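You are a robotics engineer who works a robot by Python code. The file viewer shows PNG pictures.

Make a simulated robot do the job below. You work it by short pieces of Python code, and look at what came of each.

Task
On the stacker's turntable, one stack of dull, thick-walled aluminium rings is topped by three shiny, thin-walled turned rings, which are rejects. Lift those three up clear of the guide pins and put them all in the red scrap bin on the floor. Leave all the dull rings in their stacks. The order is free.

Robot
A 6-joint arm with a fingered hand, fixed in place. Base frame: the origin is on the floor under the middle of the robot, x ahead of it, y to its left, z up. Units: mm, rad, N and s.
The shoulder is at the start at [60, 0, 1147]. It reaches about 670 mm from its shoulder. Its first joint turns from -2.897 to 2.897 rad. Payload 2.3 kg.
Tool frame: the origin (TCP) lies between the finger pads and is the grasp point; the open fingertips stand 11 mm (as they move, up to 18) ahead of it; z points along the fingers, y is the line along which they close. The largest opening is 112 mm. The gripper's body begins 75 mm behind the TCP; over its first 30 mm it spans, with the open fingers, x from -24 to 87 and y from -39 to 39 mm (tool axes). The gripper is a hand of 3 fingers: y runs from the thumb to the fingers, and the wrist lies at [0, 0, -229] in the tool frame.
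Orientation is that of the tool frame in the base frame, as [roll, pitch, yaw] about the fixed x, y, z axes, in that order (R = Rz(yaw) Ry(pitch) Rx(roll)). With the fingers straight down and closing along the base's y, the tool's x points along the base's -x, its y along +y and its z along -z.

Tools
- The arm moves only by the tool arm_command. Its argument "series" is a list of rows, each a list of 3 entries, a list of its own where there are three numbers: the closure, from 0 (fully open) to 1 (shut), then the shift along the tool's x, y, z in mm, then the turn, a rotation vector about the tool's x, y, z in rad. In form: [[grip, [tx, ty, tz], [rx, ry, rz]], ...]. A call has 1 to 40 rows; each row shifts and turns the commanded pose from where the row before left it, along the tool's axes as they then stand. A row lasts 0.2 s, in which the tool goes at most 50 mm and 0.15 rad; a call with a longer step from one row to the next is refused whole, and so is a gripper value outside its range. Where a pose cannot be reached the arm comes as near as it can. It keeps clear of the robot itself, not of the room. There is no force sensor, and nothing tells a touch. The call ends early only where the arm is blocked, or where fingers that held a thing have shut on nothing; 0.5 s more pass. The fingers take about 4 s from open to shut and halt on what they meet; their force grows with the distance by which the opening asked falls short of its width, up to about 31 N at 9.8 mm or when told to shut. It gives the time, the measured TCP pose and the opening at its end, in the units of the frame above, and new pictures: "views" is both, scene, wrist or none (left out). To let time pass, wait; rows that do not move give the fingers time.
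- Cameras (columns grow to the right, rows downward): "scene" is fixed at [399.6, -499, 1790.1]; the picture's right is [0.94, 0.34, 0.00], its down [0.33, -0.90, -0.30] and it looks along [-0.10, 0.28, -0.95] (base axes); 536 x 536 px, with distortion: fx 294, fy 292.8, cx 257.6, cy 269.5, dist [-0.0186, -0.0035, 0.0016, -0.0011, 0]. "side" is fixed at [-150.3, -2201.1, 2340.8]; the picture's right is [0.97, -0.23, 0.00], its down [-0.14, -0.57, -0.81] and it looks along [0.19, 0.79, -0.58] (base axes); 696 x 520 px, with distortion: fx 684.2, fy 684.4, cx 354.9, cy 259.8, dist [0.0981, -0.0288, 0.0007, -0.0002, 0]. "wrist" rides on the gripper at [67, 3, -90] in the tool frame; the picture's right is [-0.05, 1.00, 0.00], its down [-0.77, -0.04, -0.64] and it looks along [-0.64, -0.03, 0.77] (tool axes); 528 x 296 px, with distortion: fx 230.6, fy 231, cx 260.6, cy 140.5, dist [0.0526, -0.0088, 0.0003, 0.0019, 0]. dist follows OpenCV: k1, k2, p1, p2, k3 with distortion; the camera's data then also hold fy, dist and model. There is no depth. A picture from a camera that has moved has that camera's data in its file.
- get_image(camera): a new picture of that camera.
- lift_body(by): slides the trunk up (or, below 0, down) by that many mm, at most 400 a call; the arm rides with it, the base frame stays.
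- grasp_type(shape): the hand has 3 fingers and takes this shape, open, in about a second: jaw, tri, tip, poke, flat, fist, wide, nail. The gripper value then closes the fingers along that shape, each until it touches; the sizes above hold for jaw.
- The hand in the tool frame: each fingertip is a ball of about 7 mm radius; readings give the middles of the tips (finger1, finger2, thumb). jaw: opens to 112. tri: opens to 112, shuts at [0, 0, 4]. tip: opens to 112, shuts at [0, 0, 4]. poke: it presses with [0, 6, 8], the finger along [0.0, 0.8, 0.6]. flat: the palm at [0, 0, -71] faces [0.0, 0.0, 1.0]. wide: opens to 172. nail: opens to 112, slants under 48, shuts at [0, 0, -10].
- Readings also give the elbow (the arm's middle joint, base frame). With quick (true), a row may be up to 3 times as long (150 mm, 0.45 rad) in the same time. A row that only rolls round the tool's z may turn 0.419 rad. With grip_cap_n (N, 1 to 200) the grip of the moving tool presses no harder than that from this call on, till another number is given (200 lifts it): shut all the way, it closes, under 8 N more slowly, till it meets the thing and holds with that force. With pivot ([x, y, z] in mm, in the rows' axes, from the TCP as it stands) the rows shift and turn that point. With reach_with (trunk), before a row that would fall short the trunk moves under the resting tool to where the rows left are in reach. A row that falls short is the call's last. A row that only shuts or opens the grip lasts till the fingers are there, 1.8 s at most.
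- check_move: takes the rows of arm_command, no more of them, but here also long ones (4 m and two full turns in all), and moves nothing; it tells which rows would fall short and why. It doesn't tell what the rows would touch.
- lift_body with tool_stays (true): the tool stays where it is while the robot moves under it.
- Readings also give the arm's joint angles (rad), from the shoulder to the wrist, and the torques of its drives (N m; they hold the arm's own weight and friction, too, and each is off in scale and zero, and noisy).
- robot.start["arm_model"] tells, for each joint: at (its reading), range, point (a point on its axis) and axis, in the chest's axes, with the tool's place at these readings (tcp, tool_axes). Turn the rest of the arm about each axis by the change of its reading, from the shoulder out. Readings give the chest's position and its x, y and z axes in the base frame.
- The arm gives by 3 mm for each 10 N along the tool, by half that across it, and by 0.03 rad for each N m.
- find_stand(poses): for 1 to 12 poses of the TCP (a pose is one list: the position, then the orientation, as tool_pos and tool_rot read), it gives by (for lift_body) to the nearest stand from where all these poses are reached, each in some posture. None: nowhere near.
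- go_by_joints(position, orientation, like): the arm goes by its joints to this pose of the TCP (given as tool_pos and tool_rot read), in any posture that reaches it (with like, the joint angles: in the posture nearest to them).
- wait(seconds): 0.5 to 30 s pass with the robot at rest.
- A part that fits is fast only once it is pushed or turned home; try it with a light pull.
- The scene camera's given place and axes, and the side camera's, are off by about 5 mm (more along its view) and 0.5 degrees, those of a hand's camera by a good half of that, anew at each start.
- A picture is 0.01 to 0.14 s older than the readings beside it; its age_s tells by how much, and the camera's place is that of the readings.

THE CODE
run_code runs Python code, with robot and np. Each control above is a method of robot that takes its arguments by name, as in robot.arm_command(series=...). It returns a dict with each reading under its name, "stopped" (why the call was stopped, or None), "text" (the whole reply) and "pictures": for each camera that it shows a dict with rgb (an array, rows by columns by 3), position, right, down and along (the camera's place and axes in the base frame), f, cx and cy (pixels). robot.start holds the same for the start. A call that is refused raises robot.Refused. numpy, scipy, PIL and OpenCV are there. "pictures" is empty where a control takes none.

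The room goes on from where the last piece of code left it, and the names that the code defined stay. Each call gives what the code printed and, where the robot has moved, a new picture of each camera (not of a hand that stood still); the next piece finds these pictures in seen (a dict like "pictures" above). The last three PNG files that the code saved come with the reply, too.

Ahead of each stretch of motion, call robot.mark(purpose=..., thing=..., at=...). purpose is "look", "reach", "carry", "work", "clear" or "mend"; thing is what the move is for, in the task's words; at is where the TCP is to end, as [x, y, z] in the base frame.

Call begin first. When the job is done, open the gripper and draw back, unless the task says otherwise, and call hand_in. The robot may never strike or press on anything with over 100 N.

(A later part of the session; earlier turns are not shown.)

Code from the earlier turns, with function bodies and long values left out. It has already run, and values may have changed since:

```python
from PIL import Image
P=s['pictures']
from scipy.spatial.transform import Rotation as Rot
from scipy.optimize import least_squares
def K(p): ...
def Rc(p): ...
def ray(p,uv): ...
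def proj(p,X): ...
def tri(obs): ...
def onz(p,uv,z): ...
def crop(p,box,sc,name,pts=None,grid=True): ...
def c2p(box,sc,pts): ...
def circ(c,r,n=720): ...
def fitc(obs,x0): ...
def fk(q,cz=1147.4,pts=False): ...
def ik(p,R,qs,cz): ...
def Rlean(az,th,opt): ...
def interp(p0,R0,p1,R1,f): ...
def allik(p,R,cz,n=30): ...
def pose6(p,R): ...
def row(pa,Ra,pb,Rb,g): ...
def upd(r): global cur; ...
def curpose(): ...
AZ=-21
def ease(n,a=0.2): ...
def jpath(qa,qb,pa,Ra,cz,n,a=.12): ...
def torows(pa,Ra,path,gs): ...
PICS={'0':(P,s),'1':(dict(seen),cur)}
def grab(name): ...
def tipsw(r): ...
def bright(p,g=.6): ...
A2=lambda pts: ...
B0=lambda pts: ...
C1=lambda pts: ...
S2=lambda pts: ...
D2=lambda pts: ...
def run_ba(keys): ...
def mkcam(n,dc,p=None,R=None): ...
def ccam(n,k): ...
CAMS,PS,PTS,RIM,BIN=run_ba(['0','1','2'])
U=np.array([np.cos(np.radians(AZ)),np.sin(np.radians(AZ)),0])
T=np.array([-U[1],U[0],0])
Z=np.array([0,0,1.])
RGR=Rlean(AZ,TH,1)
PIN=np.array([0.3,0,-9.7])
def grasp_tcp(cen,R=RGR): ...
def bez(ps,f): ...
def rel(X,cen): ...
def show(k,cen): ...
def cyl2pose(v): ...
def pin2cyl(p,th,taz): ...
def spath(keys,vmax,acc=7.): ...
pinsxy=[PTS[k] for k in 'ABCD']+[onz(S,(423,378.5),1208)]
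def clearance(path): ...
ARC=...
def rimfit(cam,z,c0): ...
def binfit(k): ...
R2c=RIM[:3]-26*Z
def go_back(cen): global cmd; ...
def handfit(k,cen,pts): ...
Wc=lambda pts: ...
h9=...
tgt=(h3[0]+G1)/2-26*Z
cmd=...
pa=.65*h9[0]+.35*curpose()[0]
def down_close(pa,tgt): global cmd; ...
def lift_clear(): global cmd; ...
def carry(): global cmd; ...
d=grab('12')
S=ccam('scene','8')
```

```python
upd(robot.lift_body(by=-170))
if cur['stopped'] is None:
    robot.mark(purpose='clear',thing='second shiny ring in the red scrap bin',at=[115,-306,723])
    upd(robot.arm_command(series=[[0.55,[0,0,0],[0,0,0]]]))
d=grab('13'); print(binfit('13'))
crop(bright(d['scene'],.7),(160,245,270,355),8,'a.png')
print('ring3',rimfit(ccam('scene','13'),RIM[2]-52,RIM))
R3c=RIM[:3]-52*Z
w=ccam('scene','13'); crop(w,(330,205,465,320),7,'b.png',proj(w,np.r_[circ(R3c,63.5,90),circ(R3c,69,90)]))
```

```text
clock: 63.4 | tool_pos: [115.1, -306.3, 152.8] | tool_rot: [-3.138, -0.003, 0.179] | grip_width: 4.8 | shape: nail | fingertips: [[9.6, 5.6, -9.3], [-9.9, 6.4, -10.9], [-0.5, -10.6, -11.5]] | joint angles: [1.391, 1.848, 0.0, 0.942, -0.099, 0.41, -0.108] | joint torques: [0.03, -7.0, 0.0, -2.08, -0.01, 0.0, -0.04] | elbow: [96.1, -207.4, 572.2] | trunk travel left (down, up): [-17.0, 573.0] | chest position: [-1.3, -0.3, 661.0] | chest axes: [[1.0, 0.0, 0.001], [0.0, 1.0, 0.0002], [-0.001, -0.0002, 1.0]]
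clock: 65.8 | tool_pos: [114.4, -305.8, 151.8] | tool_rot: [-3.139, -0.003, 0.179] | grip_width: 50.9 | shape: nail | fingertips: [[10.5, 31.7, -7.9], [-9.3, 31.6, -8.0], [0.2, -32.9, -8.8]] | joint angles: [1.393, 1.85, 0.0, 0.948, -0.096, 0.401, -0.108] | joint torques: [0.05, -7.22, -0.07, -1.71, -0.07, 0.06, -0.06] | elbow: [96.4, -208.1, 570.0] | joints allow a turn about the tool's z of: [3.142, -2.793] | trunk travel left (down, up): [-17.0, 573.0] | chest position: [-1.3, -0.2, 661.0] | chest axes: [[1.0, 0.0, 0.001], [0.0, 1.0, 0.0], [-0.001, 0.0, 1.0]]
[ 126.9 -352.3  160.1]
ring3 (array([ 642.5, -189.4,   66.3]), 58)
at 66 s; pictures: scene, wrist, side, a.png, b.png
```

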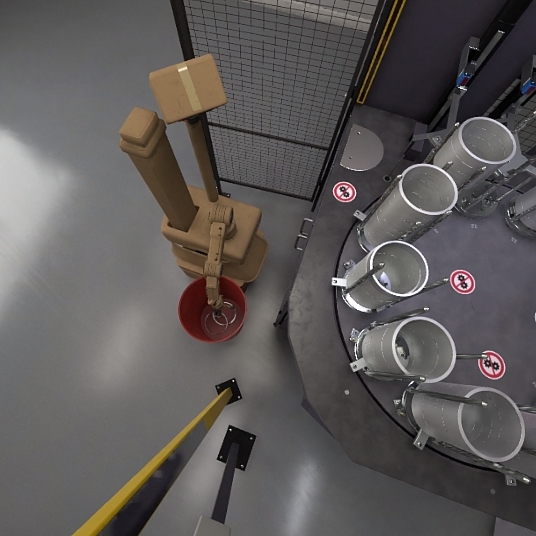

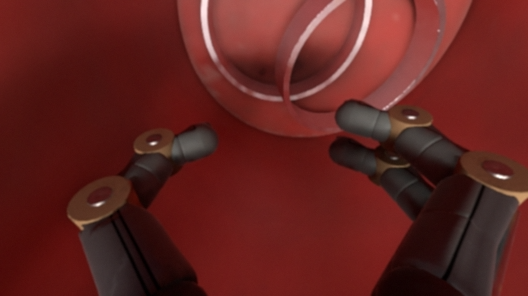

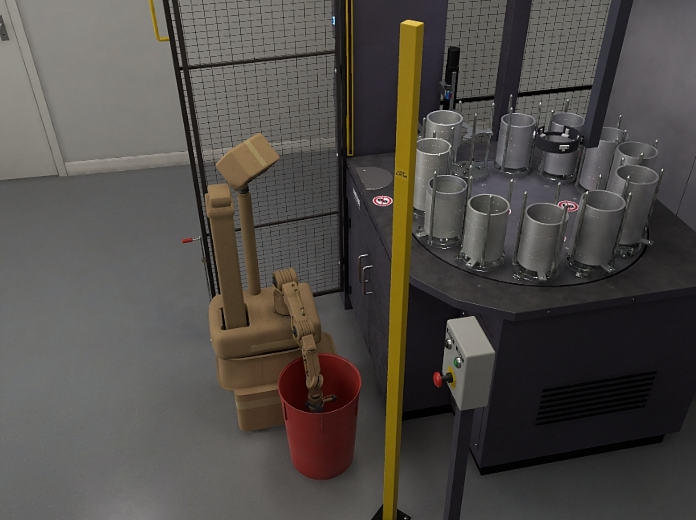

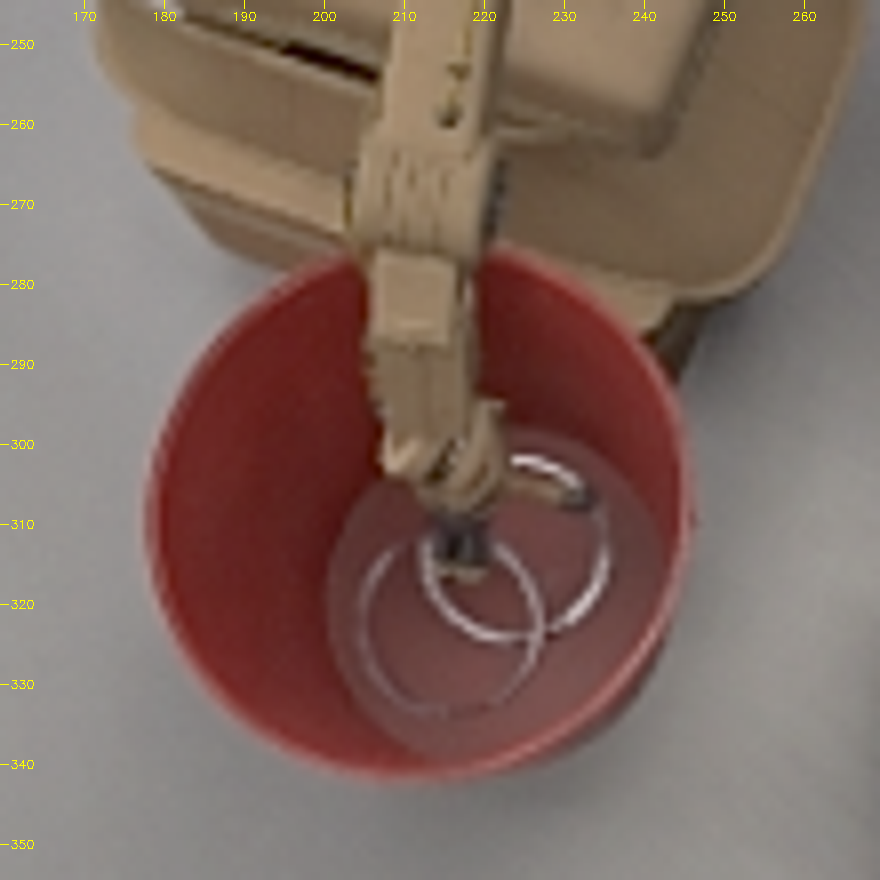

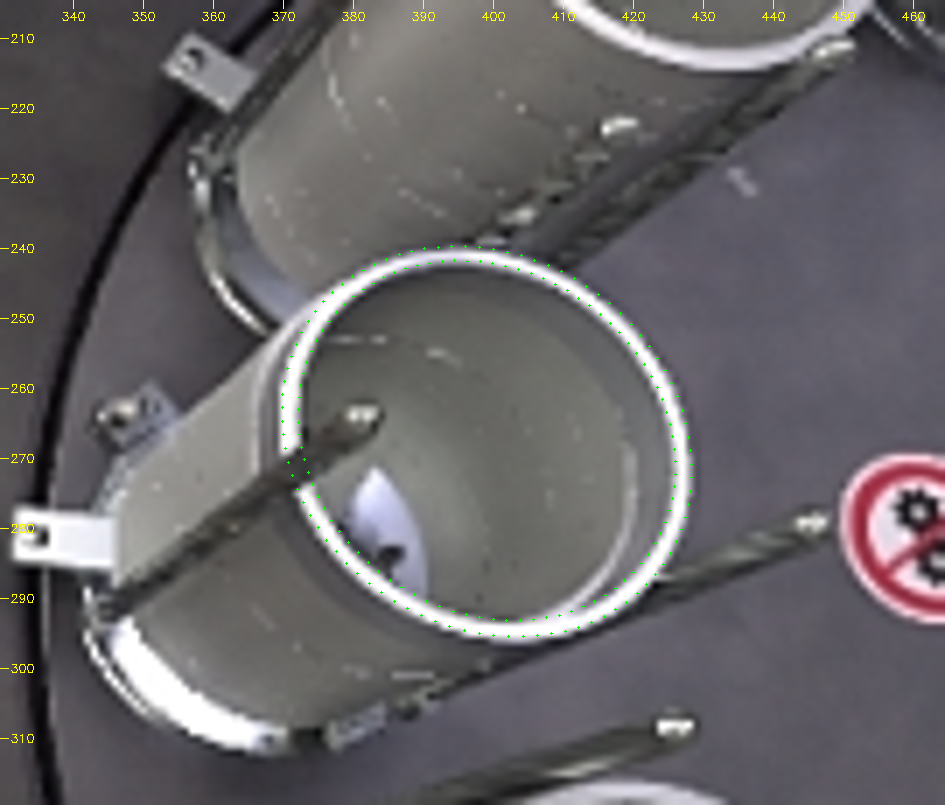

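```python
w=ccam('wrist','10'); print('ledge radius',[np.hypot(*(onz(w,u,RIM[2]-78)-RIM[:3])[:2]).round(1) for u in Wc([(439,340),(463,340),(442,400),(465,400)])])
R3c=RIM[:3]+[-.1,-1.3,-52]; G3=grasp_tcp(R3c)+2.8*Z
upd(robot.lift_body(by=400)); upd(robot.lift_body(by=170))
robot.mark(purpose='reach',thing='third shiny ring',at=[float(v) for v in G3.round(0)])
pa=(curpose()[0]+[115,-306.2,722.6])/2; Ra=cmd[1]; gp=G3+RGR@PIN; r_,az_=pin2cyl(gp,0,0)[:2]; zt=R3c[2]
keys=[pin2cyl(pa+Ra@PIN,0,-79.7),[322,-73,890,4,-73],[362,-54,1055,17,-55],[435,-29,zt+42,31,-31],[500,-18.5,zt+57,36.5,-22],[r_-7,az_,zt+45,37,AZ],[r_,az_,zt+30,37,AZ]]
path=spath(keys,[46,46,46,46,34,20,12],acc=9)
rows=torows(pa,Ra,path,np.interp(np.arange(len(path)),[2,12],[.55,.76])); ck=robot.check_move(series=rows)['text']; print(ck)
hand=np.array([[x,y,z] for x in(-24,0,24) for y,z in((-60,-45),(-45,-12),(-20,-2),(20,-2),(45,-12),(60,-45),(39,-75))]+[[87,y,z] for y in(-20,25) for z in(-75,-105)])
dm=min(np.hypot(np.hypot(X[:,0]-k[0],X[:,1]-k[1]),np.maximum(0,X[:,2]-1207)).min()-6 for k in pinsxy+[[569,-7]] for X in [p+hand@R.T for p,R in path]); print('hand-pin',round(dm))
if ck.startswith('every') and dm>15:
    upd(robot.arm_command(series=rows)); cmd=list(path[-1])
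d=grab('14'); print(cmd[0],rel(tipsw(cur),R3c)); show('14',R3c)
```

```text
ledge radius [np.float64(71.7), np.float64(68.0), np.float64(72.1), np.float64(68.5)]
clock: 71.2 | tool_pos: [115.5, -304.7, 551.0] | tool_rot: [-3.139, -0.003, 0.179] | grip_width: 50.9 | shape: nail | fingertips: [[10.5, 31.7, -7.9], [-9.3, 31.6, -8.0], [0.2, -32.9, -8.8]] | joint angles: [1.393, 1.854, 0.0, 0.942, -0.098, 0.403, -0.106] | joint torques: [-0.19, -7.01, -0.02, -1.54, 0.0, 0.0, 0.02] | elbow: [97.4, -205.7, 968.6] | trunk travel left (down, up): [-417.0, 173.0] | chest position: [-1.1, -0.7, 1061.0] | chest axes: [[1.0, 0.0, 0.0011], [0.0, 1.0, 0.0], [-0.0011, 0.0, 1.0]]
clock: 73.7 | tool_pos: [115.0, -306.1, 721.6] | tool_rot: [-3.139, -0.003, 0.179] | grip_width: 50.9 | shape: nail | fingertips: [[10.5, 31.7, -7.9], [-9.3, 31.6, -8.0], [0.2, -32.9, -8.8]] | joint angles: [1.395, 1.852, 0.0, 0.944, -0.098, 0.401, -0.108] | joint torques: [-0.01, -7.12, -0.09, -1.53, 0.07, -0.07, 0.02] | elbow: [97.6, -206.5, 1137.6] | trunk travel left (down, up): [-587.0, 3.0] | chest position: [-0.8, 0.3, 1230.3] | chest axes: [[1.0, 0.0, 0.001], [0.0, 1.0, 0.0], [-0.001, 0.0, 1.0]]
rows 22 max 45.8 0.1
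every row is in reach
fingertips at the last pose, as now bent (base frame): [[610.0, -166.0, 1178.0], [603.0, -185.0, 1178.0], [557.0, -157.0, 1140.0]]
hand-pin 31
clock: 78.7 | tool_pos: [586.8, -165.2, 1152.4] | tool_rot: [2.499, -0.001, 1.206] | grip_width: 27.2 | shape: nail | fingertips: [[9.7, 20.8, -10.2], [-9.5, 19.7, -10.6], [-0.5, -21.7, -10.6]] | joint angles: [0.286, 0.946, 0.0, 0.789, -0.304, 0.894, -0.122] | joint torques: [-0.02, -8.43, -0.02, -3.2, 0.01, -0.35, -0.01] | elbow: [254.8, -57.5, 1340.6] | joints allow a turn about the tool's z of: [3.142, -2.793] | trunk travel left (down, up): [-587.0, 3.0] | chest position: [-0.9, 1.7, 1231.7] | chest axes: [[1.0, 0.0, 0.0], [0.0, 1.0, -0.0007], [0.0, 0.0007, 1.0]]
[ 586.696 -168.406 1151.986] [[52.  12.4 43.3]
 [52.  -6.8 42.9]
 [84.8  2.2 18.1]]
at 79 s; pictures: scene, wrist, side, a.png, b.png
```

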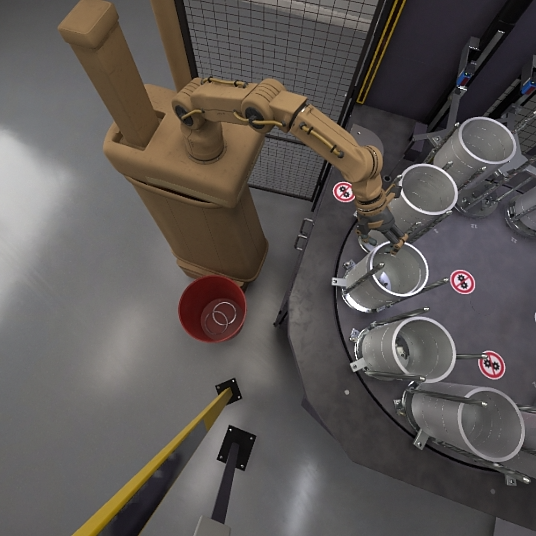

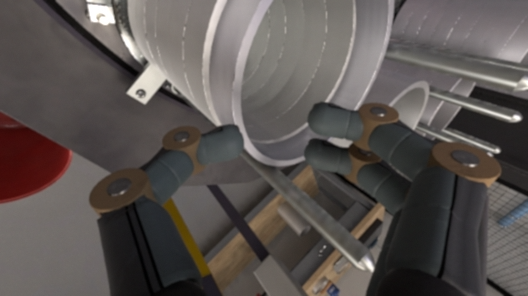

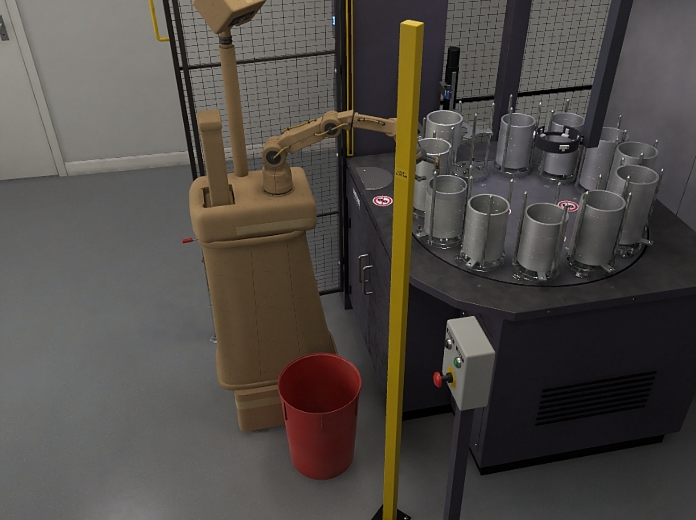

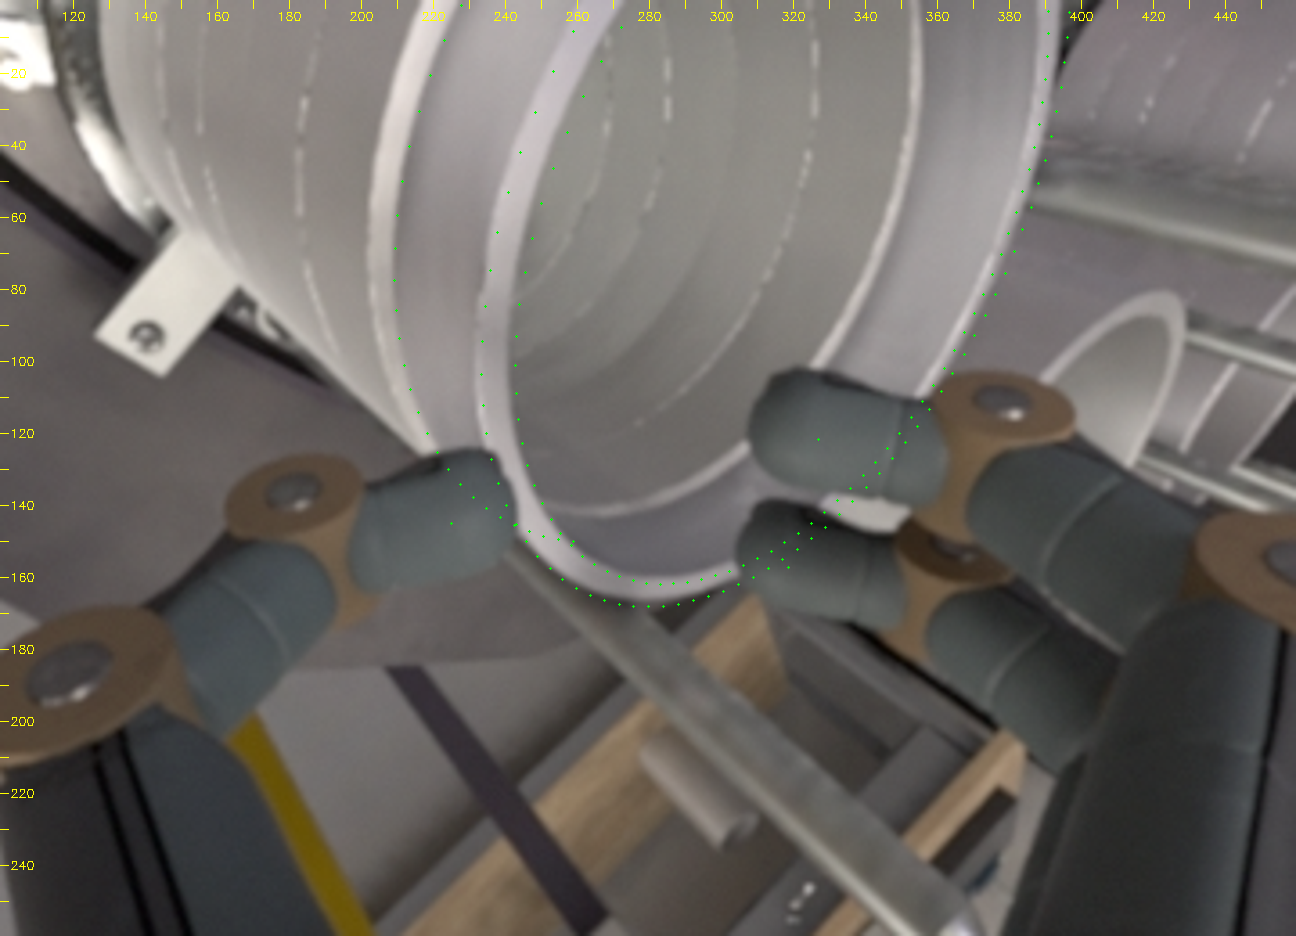

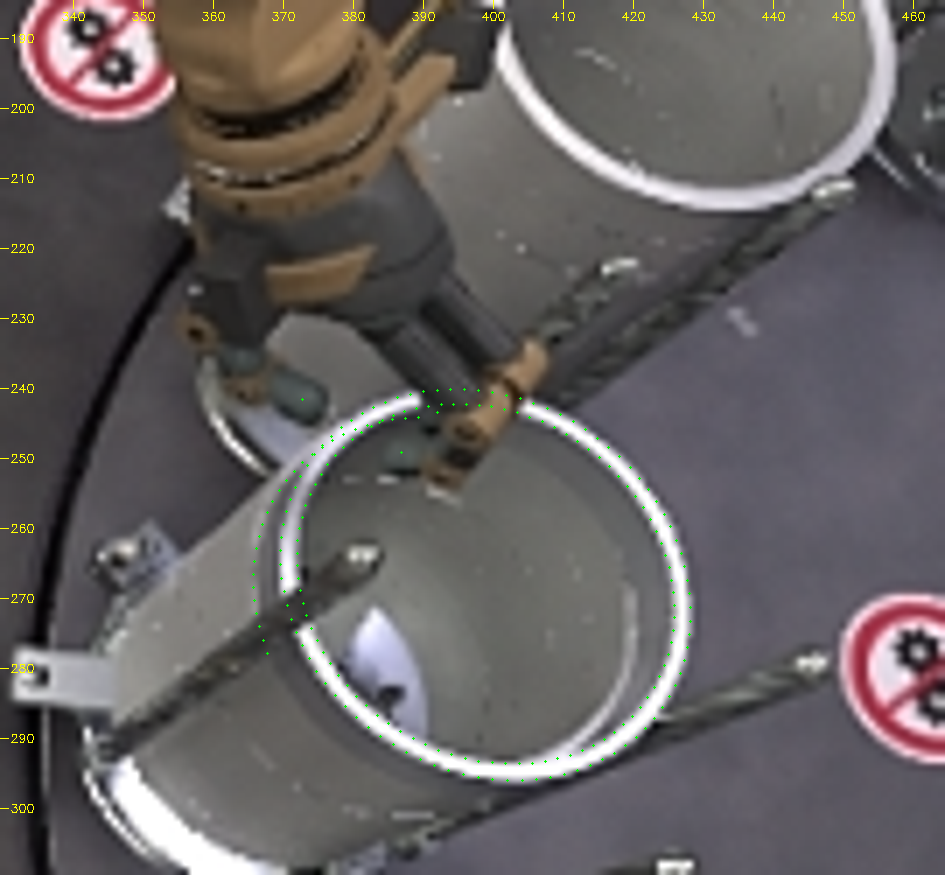

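```python
h=handfit('14',R3c,Wc([(592,10),(542,110),(508,230),(492,350),(500,440),(565,560),(650,591),(720,577),(935,380),(995,260),(1035,140),(1049,30)]))
print(h,cmd[0])
pa=.8*h[0]+.2*curpose()[0]; tgt=G3+[0,.8,0]; print(pa,tgt)
if np.linalg.norm(pa-cmd[0])<7:
    Ra=cmd[1]
    path=[(np.r_[pa[:2]+(tgt-pa)[:2]*min(1,2*f),pa[2]+(tgt-pa)[2]*f],Ra) for f in ease(6,.35)]
    rows=torows(pa,Ra,path,.76)+[[.76,[0,0,0],[0,0,0]],[1.0,[0,0,0],[0,0,0]]]
    upd(robot.arm_command(series=rows,grip_cap_n=10)); cmd=list(path[-1])
    d=grab('15'); print(rel(tipsw(cur),R3c)); show('15',R3c)
```

```text
(array([ 586.901, -166.046, 1153.547]), np.float64(0.57)) [ 586.696 -168.406 1151.986]
[ 586.881 -165.877 1153.317] [ 586.696 -167.606 1110.586]
rows 6 max 9.5 0.0
clock: 82.0 | tool_pos: [586.2, -170.1, 1109.5] | tool_rot: [2.501, 0.0, 1.206] | grip_width: 7.2 | shape: nail | fingertips: [[10.1, 8.3, -10.5], [-10.0, 9.8, -8.7], [0.0, -11.9, -12.0]] | joint angles: [0.297, 0.986, 0.0, 0.909, -0.257, 0.707, -0.066] | joint torques: [-0.06, -9.03, -0.03, -3.87, -0.03, -0.43, 0.0] | elbow: [258.6, -60.9, 1335.0] | joints allow a turn about the tool's z of: [2.967, -2.967] | trunk travel left (down, up): [-587.0, 3.0] | chest position: [-0.7, 1.6, 1231.7] | chest axes: [[1.0, 0.0, -0.0001], [0.0, 1.0, -0.0007], [0.0001, 0.0007, 1.0]]
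[[ 60.    8.   -6.9]
 [ 58.4 -12.1  -7.4]
 [ 76.6  -2.1 -17.7]]
at 82 s; pictures: scene, wrist, side, a.png, b.png
```

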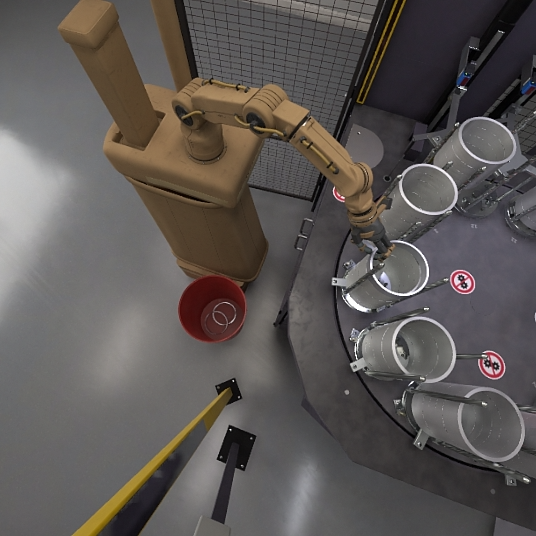

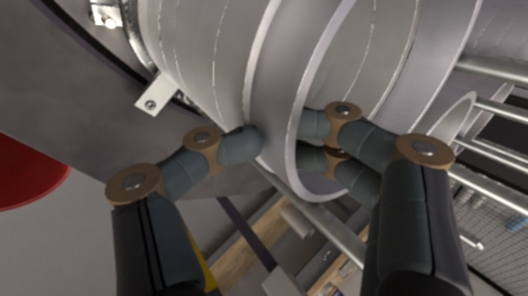

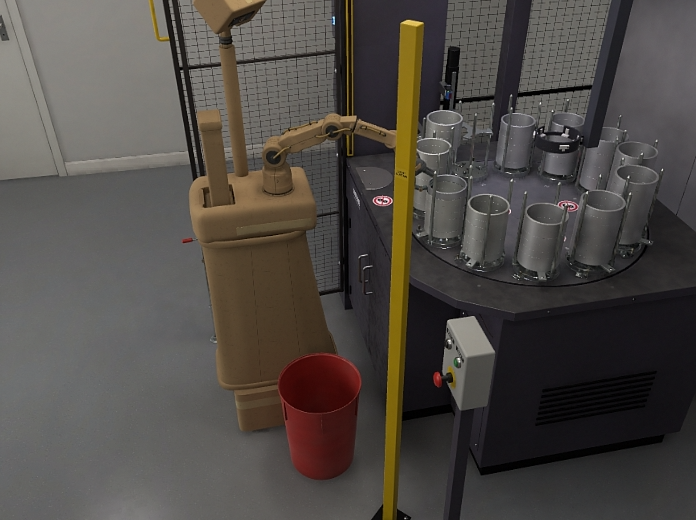

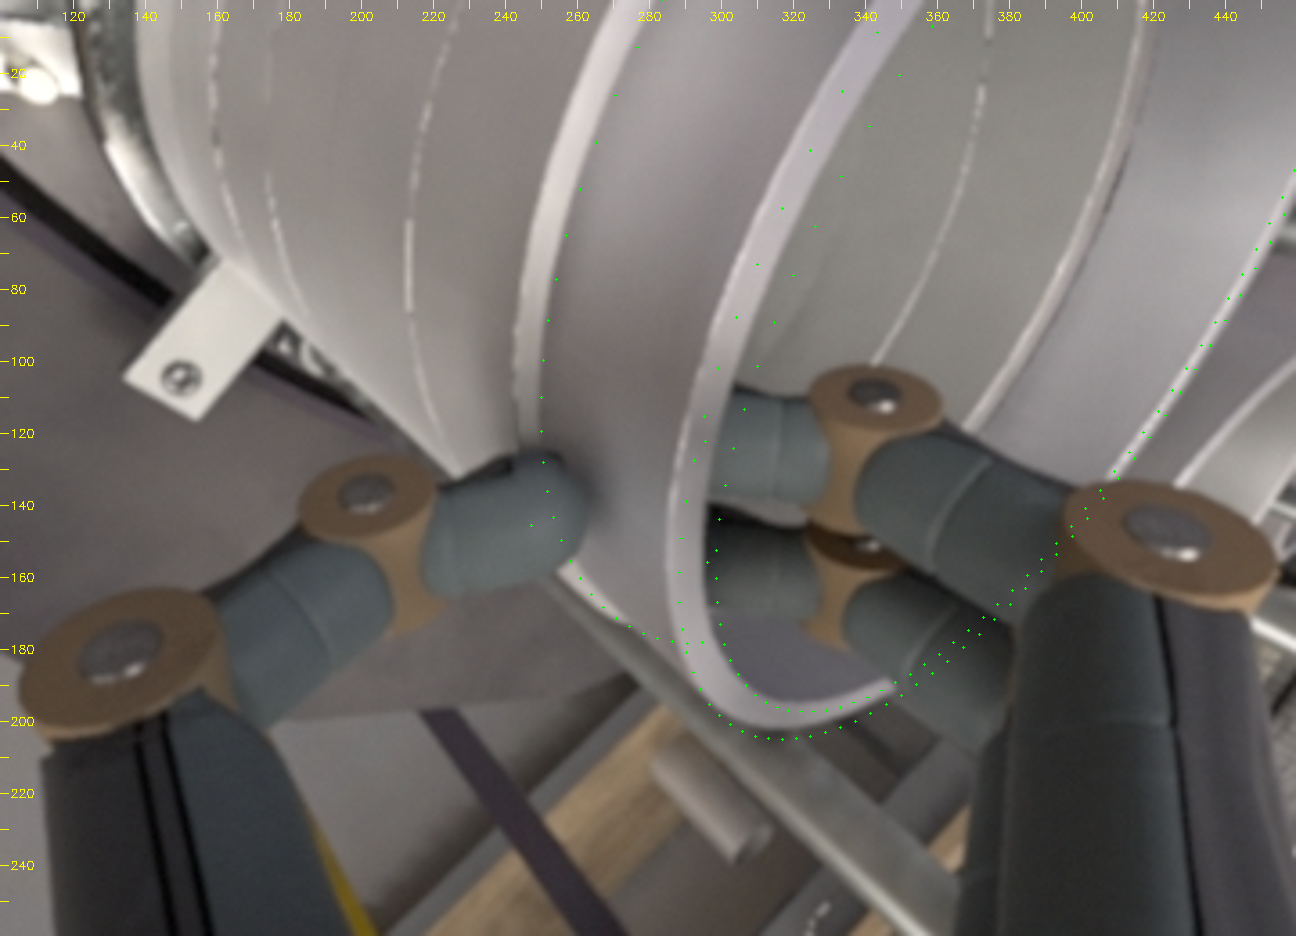

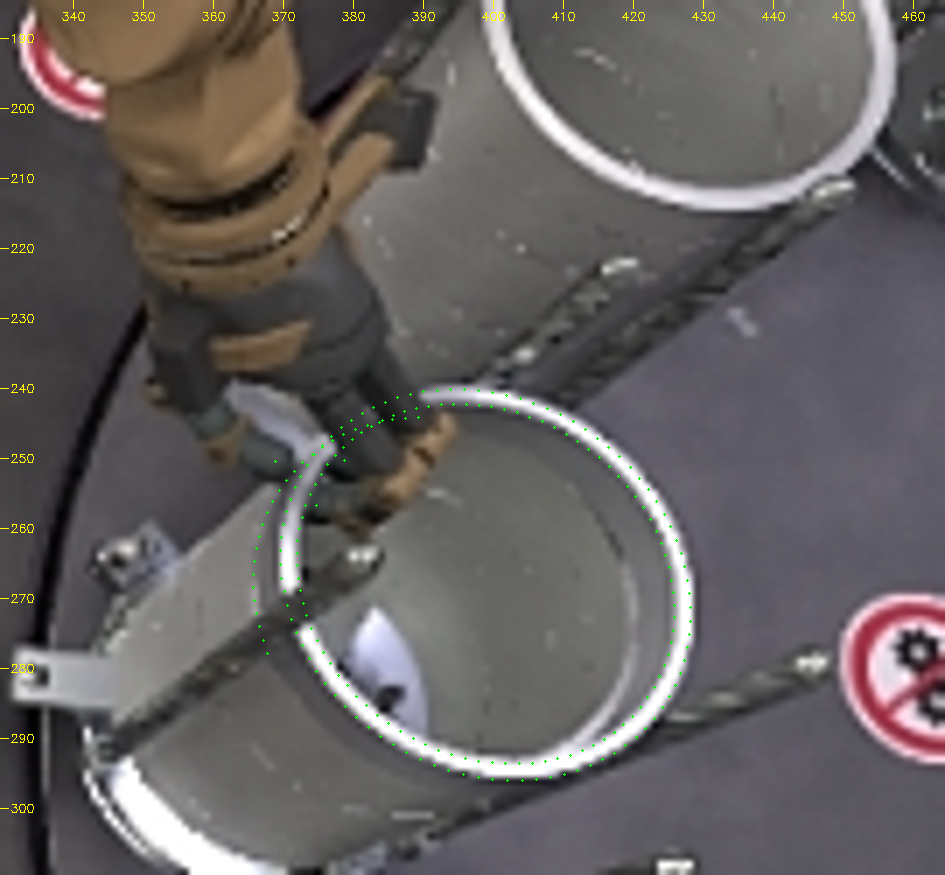

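```python
robot.mark(purpose='carry',thing='third shiny ring to the red scrap bin',at=[115,-306,175])
lift_clear()
d=grab('16'); crop(d['side'],(400,120,490,230),8,'c.png'); crop(bright(d['wrist'],.8),(100,0,528,260),3,'a.png')
```

```text
rows 19 max 7.3 0.012
every row is in reach
fingertips at the last pose, as now bent (base frame): [[590.0, -161.0, 1248.0], [585.0, -180.0, 1248.0], [572.0, -164.0, 1235.0]]
clock: 86.1 | tool_pos: [587.8, -170.1, 1234.1] | tool_rot: [2.395, -0.001, 1.208] | grip_width: 5.5 | shape: nail | fingertips: [[10.0, 5.5, -10.0], [-9.9, 9.2, -8.5], [0.3, -12.9, -11.2]] | joint angles: [0.295, 0.836, 0.0, 0.689, -0.333, 1.019, -0.182] | joint torques: [0.31, -8.43, -0.09, -4.04, -0.03, -0.59, -0.02] | elbow: [245.2, -54.1, 1362.6] | joints allow a turn about the tool's z of: [3.142, -2.793] | trunk travel left (down, up): [-587.0, 3.0] | chest position: [-0.6, 1.7, 1231.7] | chest axes: [[1.0, 0.0, -0.0002], [0.0, 1.0, -0.0007], [0.0002, 0.0007, 1.0]]
at 86 s; pictures: scene, wrist, side, c.png, a.png
```

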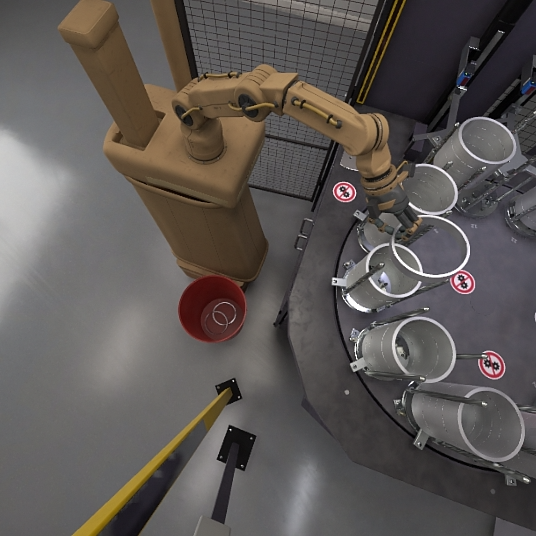

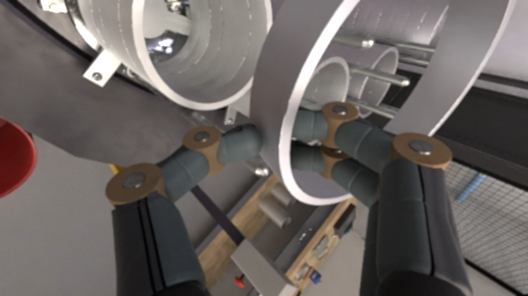

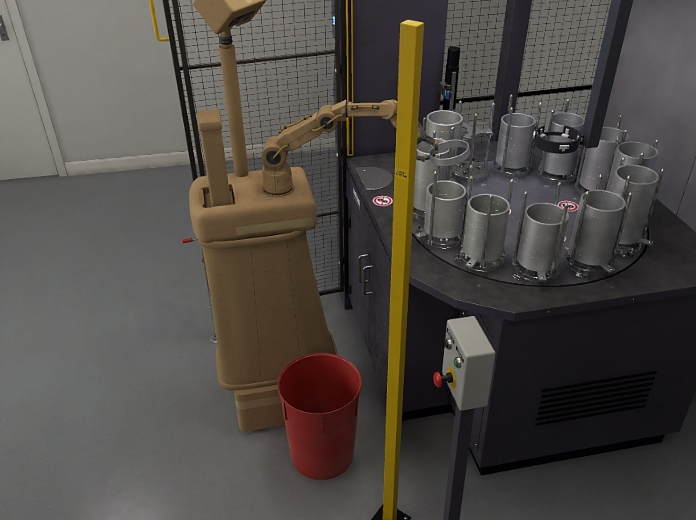

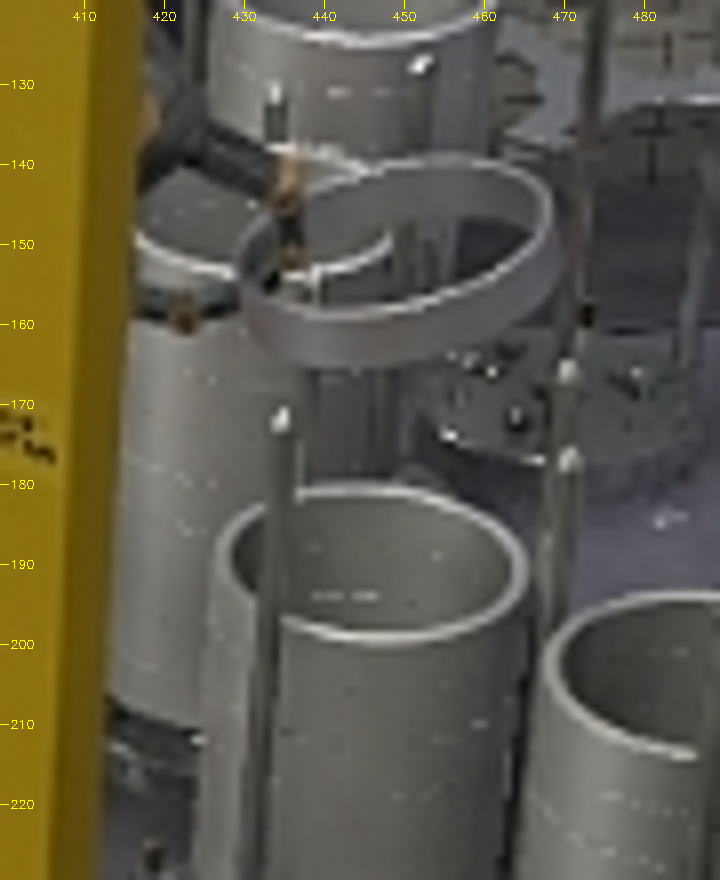

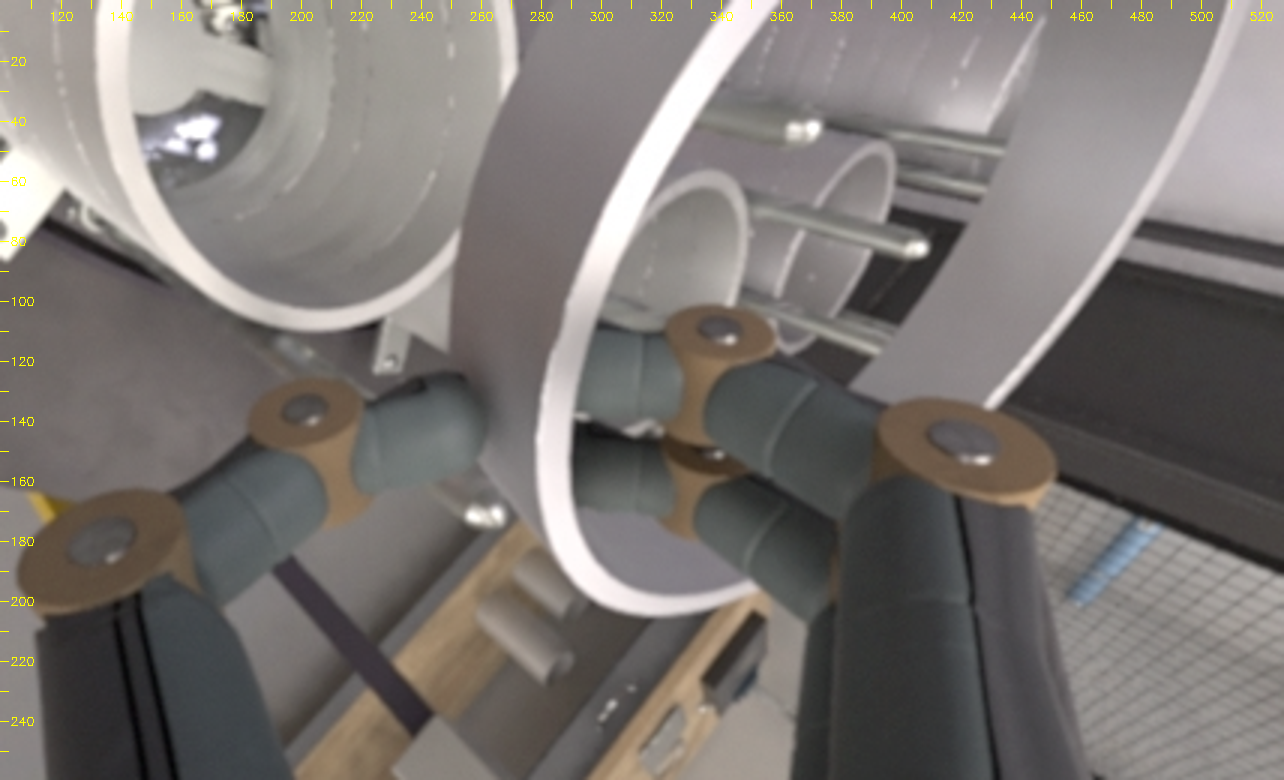

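```python
def ringpose(k,pts):
    cam=mkcam('wrist',CAMS['wrist'],np.zeros(3),np.eye(3)); c0=RGR.T@(-grasp_tcp([0,0,0]))
    def pose(x): return c0+x[:3], Rot.from_rotvec(x[3]*(RGR.T@T)+x[4]*(RGR.T@U)).as_matrix()@RGR.T
    def f(x):
        cc,R=pose(x); q=proj(cam,cc+circ([0,0,0],66.25,3000)@R.T); out=[]
        for u in pts:
            i=np.argmin(((q-u)**2).sum(1)); t=q[(i+1)%len(q)]-q[i-1]; t/=np.linalg.norm(t); e=np.array(u)-q[i]; out.append(t[0]*e[1]-t[1]*e[0])
        return np.array(out)
    r=least_squares(f,np.zeros(5),x_scale=[1,1,1,.01,.01]); cc,R=pose(r.x); X=(np.array(PICS[k][1]['fingertips'])-cc)@R
    print(k,np.degrees(r.x[3:]).round(1),np.abs(r.fun).max().round(1),np.c_[np.hypot(X[:,0],X[:,1]),X[:,2]].round(1).tolist())
ringpose('16',c2p((100,0),3,[(752,10),(680,110),(612,230),(570,340),(555,440),(562,530),(600,590),(660,605),(730,592),(1010,388),(1100,275),(1170,160),(1220,30)]))
ringpose('15',Wc([(890,10),(810,140),(738,280),(697,420),(685,550),(700,650),(745,705),(790,718),(870,695),(1125,460),(1210,335),(1285,200)]))
```

```text
16 [-8.8  0.2] 1.3 [[62.6, -3.9], [58.5, -3.4], [78.5, -11.5]]
15 [-1.7 -0.8] 1.4 [[61.3, -3.0], [59.4, -3.9], [78.0, -13.6]]
at 86 s; pictures: none, as the robot has not moved
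```

```python
crop(bright(PICS['11'][0]['wrist'],.8),(100,0,528,260),3,'a.png'); crop(bright(PICS['12'][0]['wrist'],.8),(100,0,528,260),3,'b.png')
```

```text
at 86 s; pictures: a.png, b.png
```

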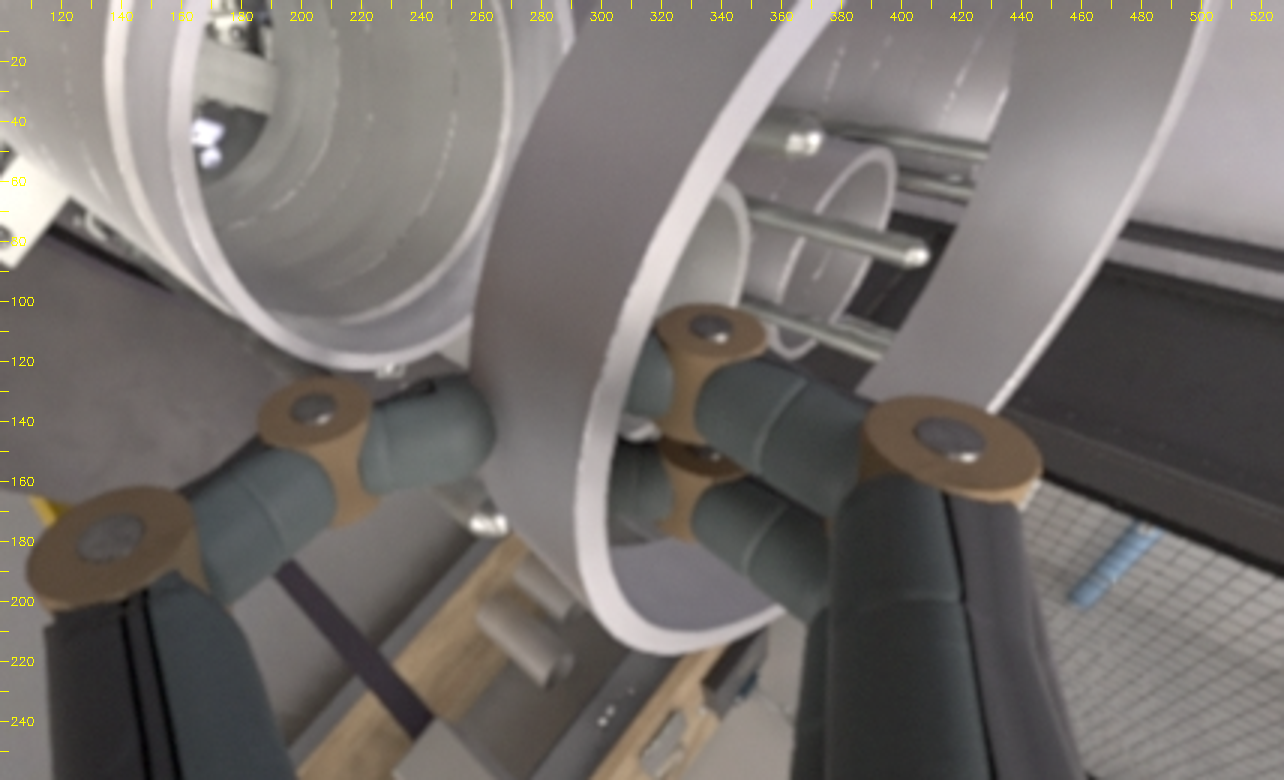

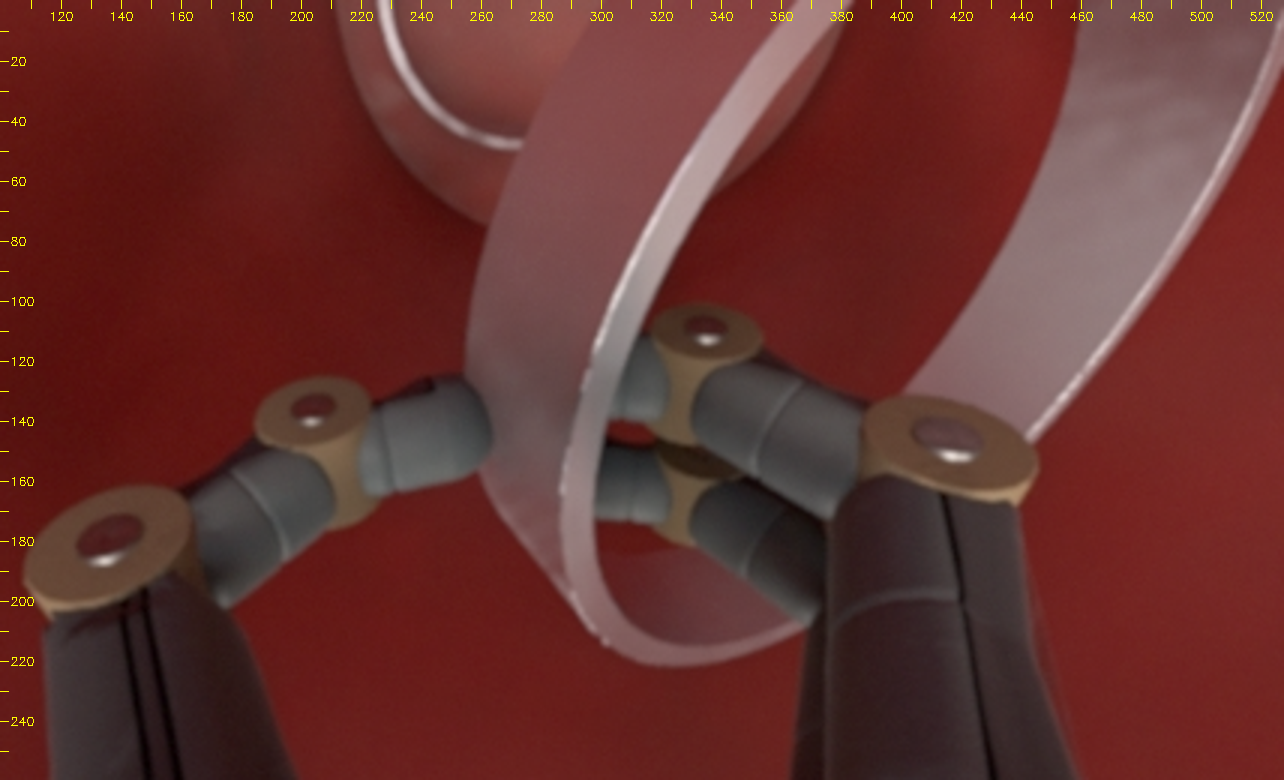

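```python
ringpose('11',c2p((100,0),3,[(815,10),(740,110),(668,230),(620,340),(595,440),(593,550),(620,622),(675,643),(750,624),(1010,388),(1095,275),(1160,160),(1205,30)]))
ringpose('12',c2p((100,0),3,[(820,10),(738,110),(660,230),(610,340),(583,440),(580,550),(615,630),(680,656),(770,638),(1045,420),(1150,295),(1225,170),(1272,60)]))
```

```text
11 [-4.7 -1.4] 1.5 [[61.2, -12.5], [59.5, -11.5], [76.0, -18.9]]
12 [-9.  -1.5] 1.4 [[60.5, -12.9], [59.9, -11.6], [74.7, -18.8]]
at 86 s; pictures: none, as the robot has not moved
```

```python
pa=(cmd[0]+curpose()[0])/2; Ra=cmd[1]
path=spath([pin2cyl(pa+Ra@PIN,43,AZ)]+ARC,40,acc=6)
rows=torows(pa,Ra,path,1.0); ck=robot.check_move(series=rows)['text']; print(ck)
if ck.startswith('every'):
    upd(robot.arm_command(series=rows)); cmd=list(path[-1])
    if cur['stopped'] is None and cur['grip_width']>2 and np.linalg.norm(curpose()[0]-cmd[0])<8:
        upd(robot.lift_body(by=-400))
d=grab('17'); crop(bright(d['scene'],.7),(160,245,270,355),8,'a.png')
```

```text
rows 29 max 38.7 0.085
every row is in reach
fingertips at the last pose, as now bent (base frame): [[127.0, -312.0, 735.0], [108.0, -318.0, 734.0], [113.0, -294.0, 736.0]]
clock: 92.9 | tool_pos: [116.4, -308.0, 722.9] | tool_rot: [-3.137, -0.005, 0.183] | grip_width: 4.6 | shape: nail | fingertips: [[10.1, 5.7, -9.8], [-10.2, 7.4, -10.0], [0.0, -12.5, -10.2]] | joint angles: [1.393, 1.854, 0.0, 0.925, -0.094, 0.428, -0.126] | joint torques: [-0.13, -7.11, -0.01, -1.8, 0.03, -0.09, 0.01] | elbow: [94.7, -208.7, 1138.9] | joints allow a turn about the tool's z of: [3.142, -2.793] | trunk travel left (down, up): [-587.0, 3.0] | chest position: [-1.2, 0.2, 1230.9] | chest axes: [[1.0, 0.0, 0.001], [0.0, 1.0, 0.0002], [-0.001, -0.0002, 1.0]]
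clock: 98.3 | tool_pos: [116.9, -308.8, 324.9] | tool_rot: [-3.139, -0.005, 0.184] | grip_width: 2.9 | shape: nail | fingertips: [[10.7, 7.2, -9.4], [-9.9, 9.4, -8.3], [0.0, -12.5, -10.2]] | joint angles: [1.391, 1.855, 0.0, 0.918, -0.098, 0.431, -0.126] | joint torques: [0.01, -7.08, 0.0, -2.06, 0.0, 0.0, -0.03] | elbow: [97.4, -207.9, 741.7] | trunk travel left (down, up): [-187.0, 403.0] | chest position: [-0.7, -0.4, 831.5] | chest axes: [[1.0, 0.0, 0.001], [0.0, 1.0, 0.0002], [-0.001, -0.0002, 1.0]]
at 98 s; pictures: scene, wrist, side, a.png
```

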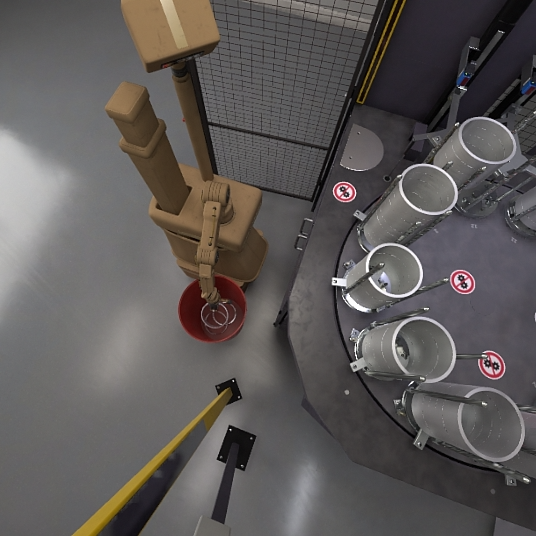

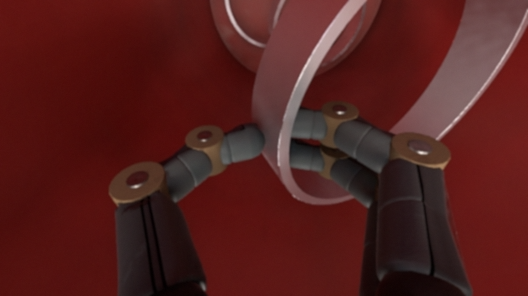

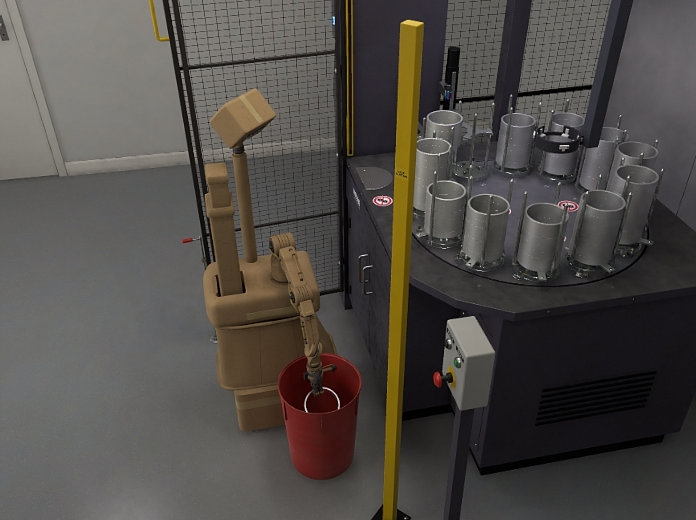

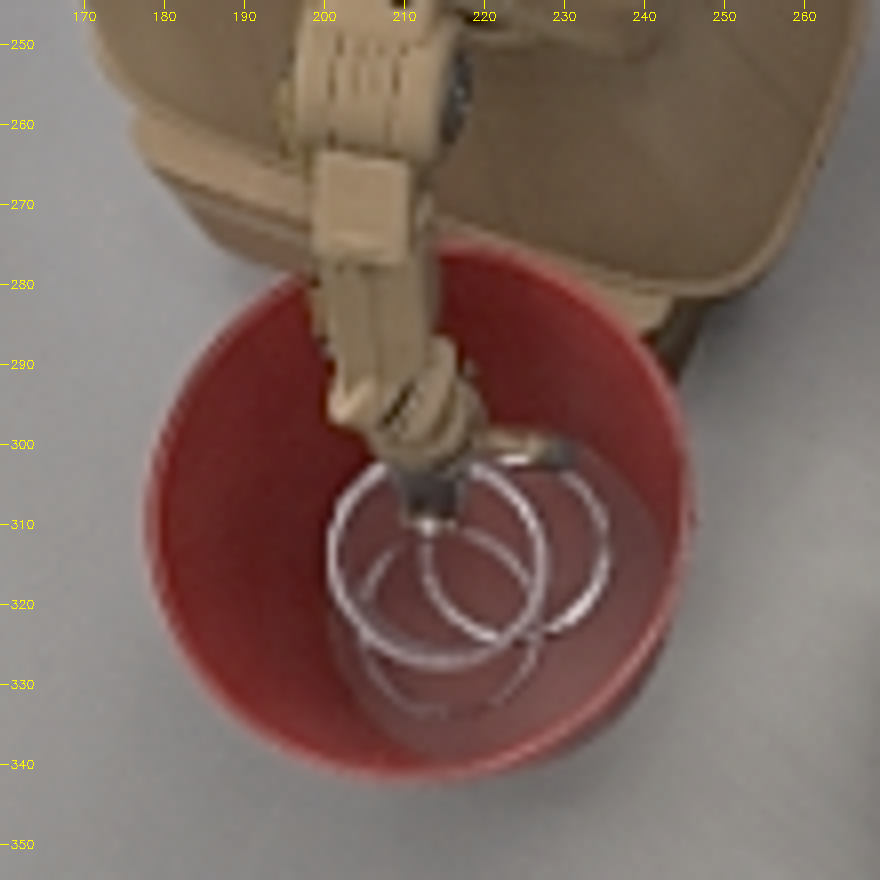

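```python
upd(robot.lift_body(by=-155))
if cur['stopped'] is None:
    robot.mark(purpose='clear',thing='third shiny ring in the red scrap bin',at=[116,-308,570])
    upd(robot.arm_command(series=[[0.0,[0,0,0],[0,0,0]]]))
    d=grab('18'); crop(d['wrist'],(0,0,528,296),1.5,'c.png',grid=False)
    if cur['stopped'] is None and cur['grip_width']>45:
        upd(robot.lift_body(by=400))
d=grab('19'); print('bin',binfit('0'),binfit('19'))
crop(bright(d['scene'],.7),(160,245,270,355),8,'a.png')
a=np.hstack([P['side']['rgb'][80:300,400:670],d['side']['rgb'][80:300,400:670]]); Image.fromarray(a).resize((1620,660),Image.BICUBIC).save('b.png')
```

```text
clock: 100.8 | tool_pos: [117.3, -307.8, 169.8] | tool_rot: [-3.137, -0.005, 0.184] | grip_width: 2.9 | shape: nail | fingertips: [[10.7, 7.2, -9.4], [-10.3, 8.4, -9.4], [0.6, -11.2, -11.2]] | joint angles: [1.391, 1.852, 0.0, 0.927, -0.094, 0.426, -0.126] | joint torques: [0.0, -6.93, -0.1, -2.12, 0.03, 0.01, -0.04] | elbow: [99.2, -209.4, 584.1] | trunk travel left (down, up): [-32.0, 558.0] | chest position: [-1.3, 0.5, 676.3] | chest axes: [[1.0, 0.0, 0.001], [0.0, 1.0, 0.0002], [-0.001, -0.0002, 1.0]]
clock: 102.9 | tool_pos: [116.6, -307.4, 168.2] | tool_rot: [-3.14, -0.004, 0.185] | grip_width: 111.9 | shape: nail | fingertips: [[9.8, 62.8, 4.4], [-9.5, 63.1, 3.8], [-0.7, -63.8, 3.4]] | joint angles: [1.393, 1.855, 0.0, 0.923, -0.093, 0.422, -0.126] | joint torques: [-0.01, -6.78, -0.08, -1.67, -0.01, 0.03, -0.02] | elbow: [97.1, -208.4, 587.2] | joints allow a turn about the tool's z of: [3.142, -2.793] | trunk travel left (down, up): [-32.0, 558.0] | chest position: [-1.3, 0.6, 676.3] | chest axes: [[1.0, 0.0, 0.001], [0.0, 1.0, 0.0], [-0.001, 0.0, 1.0]]
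clock: 108.0 | tool_pos: [116.5, -308.4, 568.5] | tool_rot: [-3.138, -0.004, 0.185] | grip_width: 111.9 | shape: nail | fingertips: [[9.8, 62.8, 4.4], [-9.5, 63.1, 3.8], [-0.7, -63.8, 3.4]] | joint angles: [1.393, 1.855, 0.0, 0.925, -0.093, 0.422, -0.126] | joint torques: [-0.13, -7.24, -0.02, -1.41, 0.06, -0.07, 0.0] | elbow: [102.1, -208.4, 986.5] | trunk travel left (down, up): [-432.0, 158.0] | chest position: [-1.6, 1.2, 1076.5] | chest axes: [[1.0, 0.0, 0.0011], [0.0, 1.0, 0.0], [-0.0011, 0.0, 1.0]]
bin [ 127.2 -360.5  160.1] [ 126.8 -352.7  159.8]
at 108 s; pictures: scene, wrist, side, c.png, a.png, b.png
```

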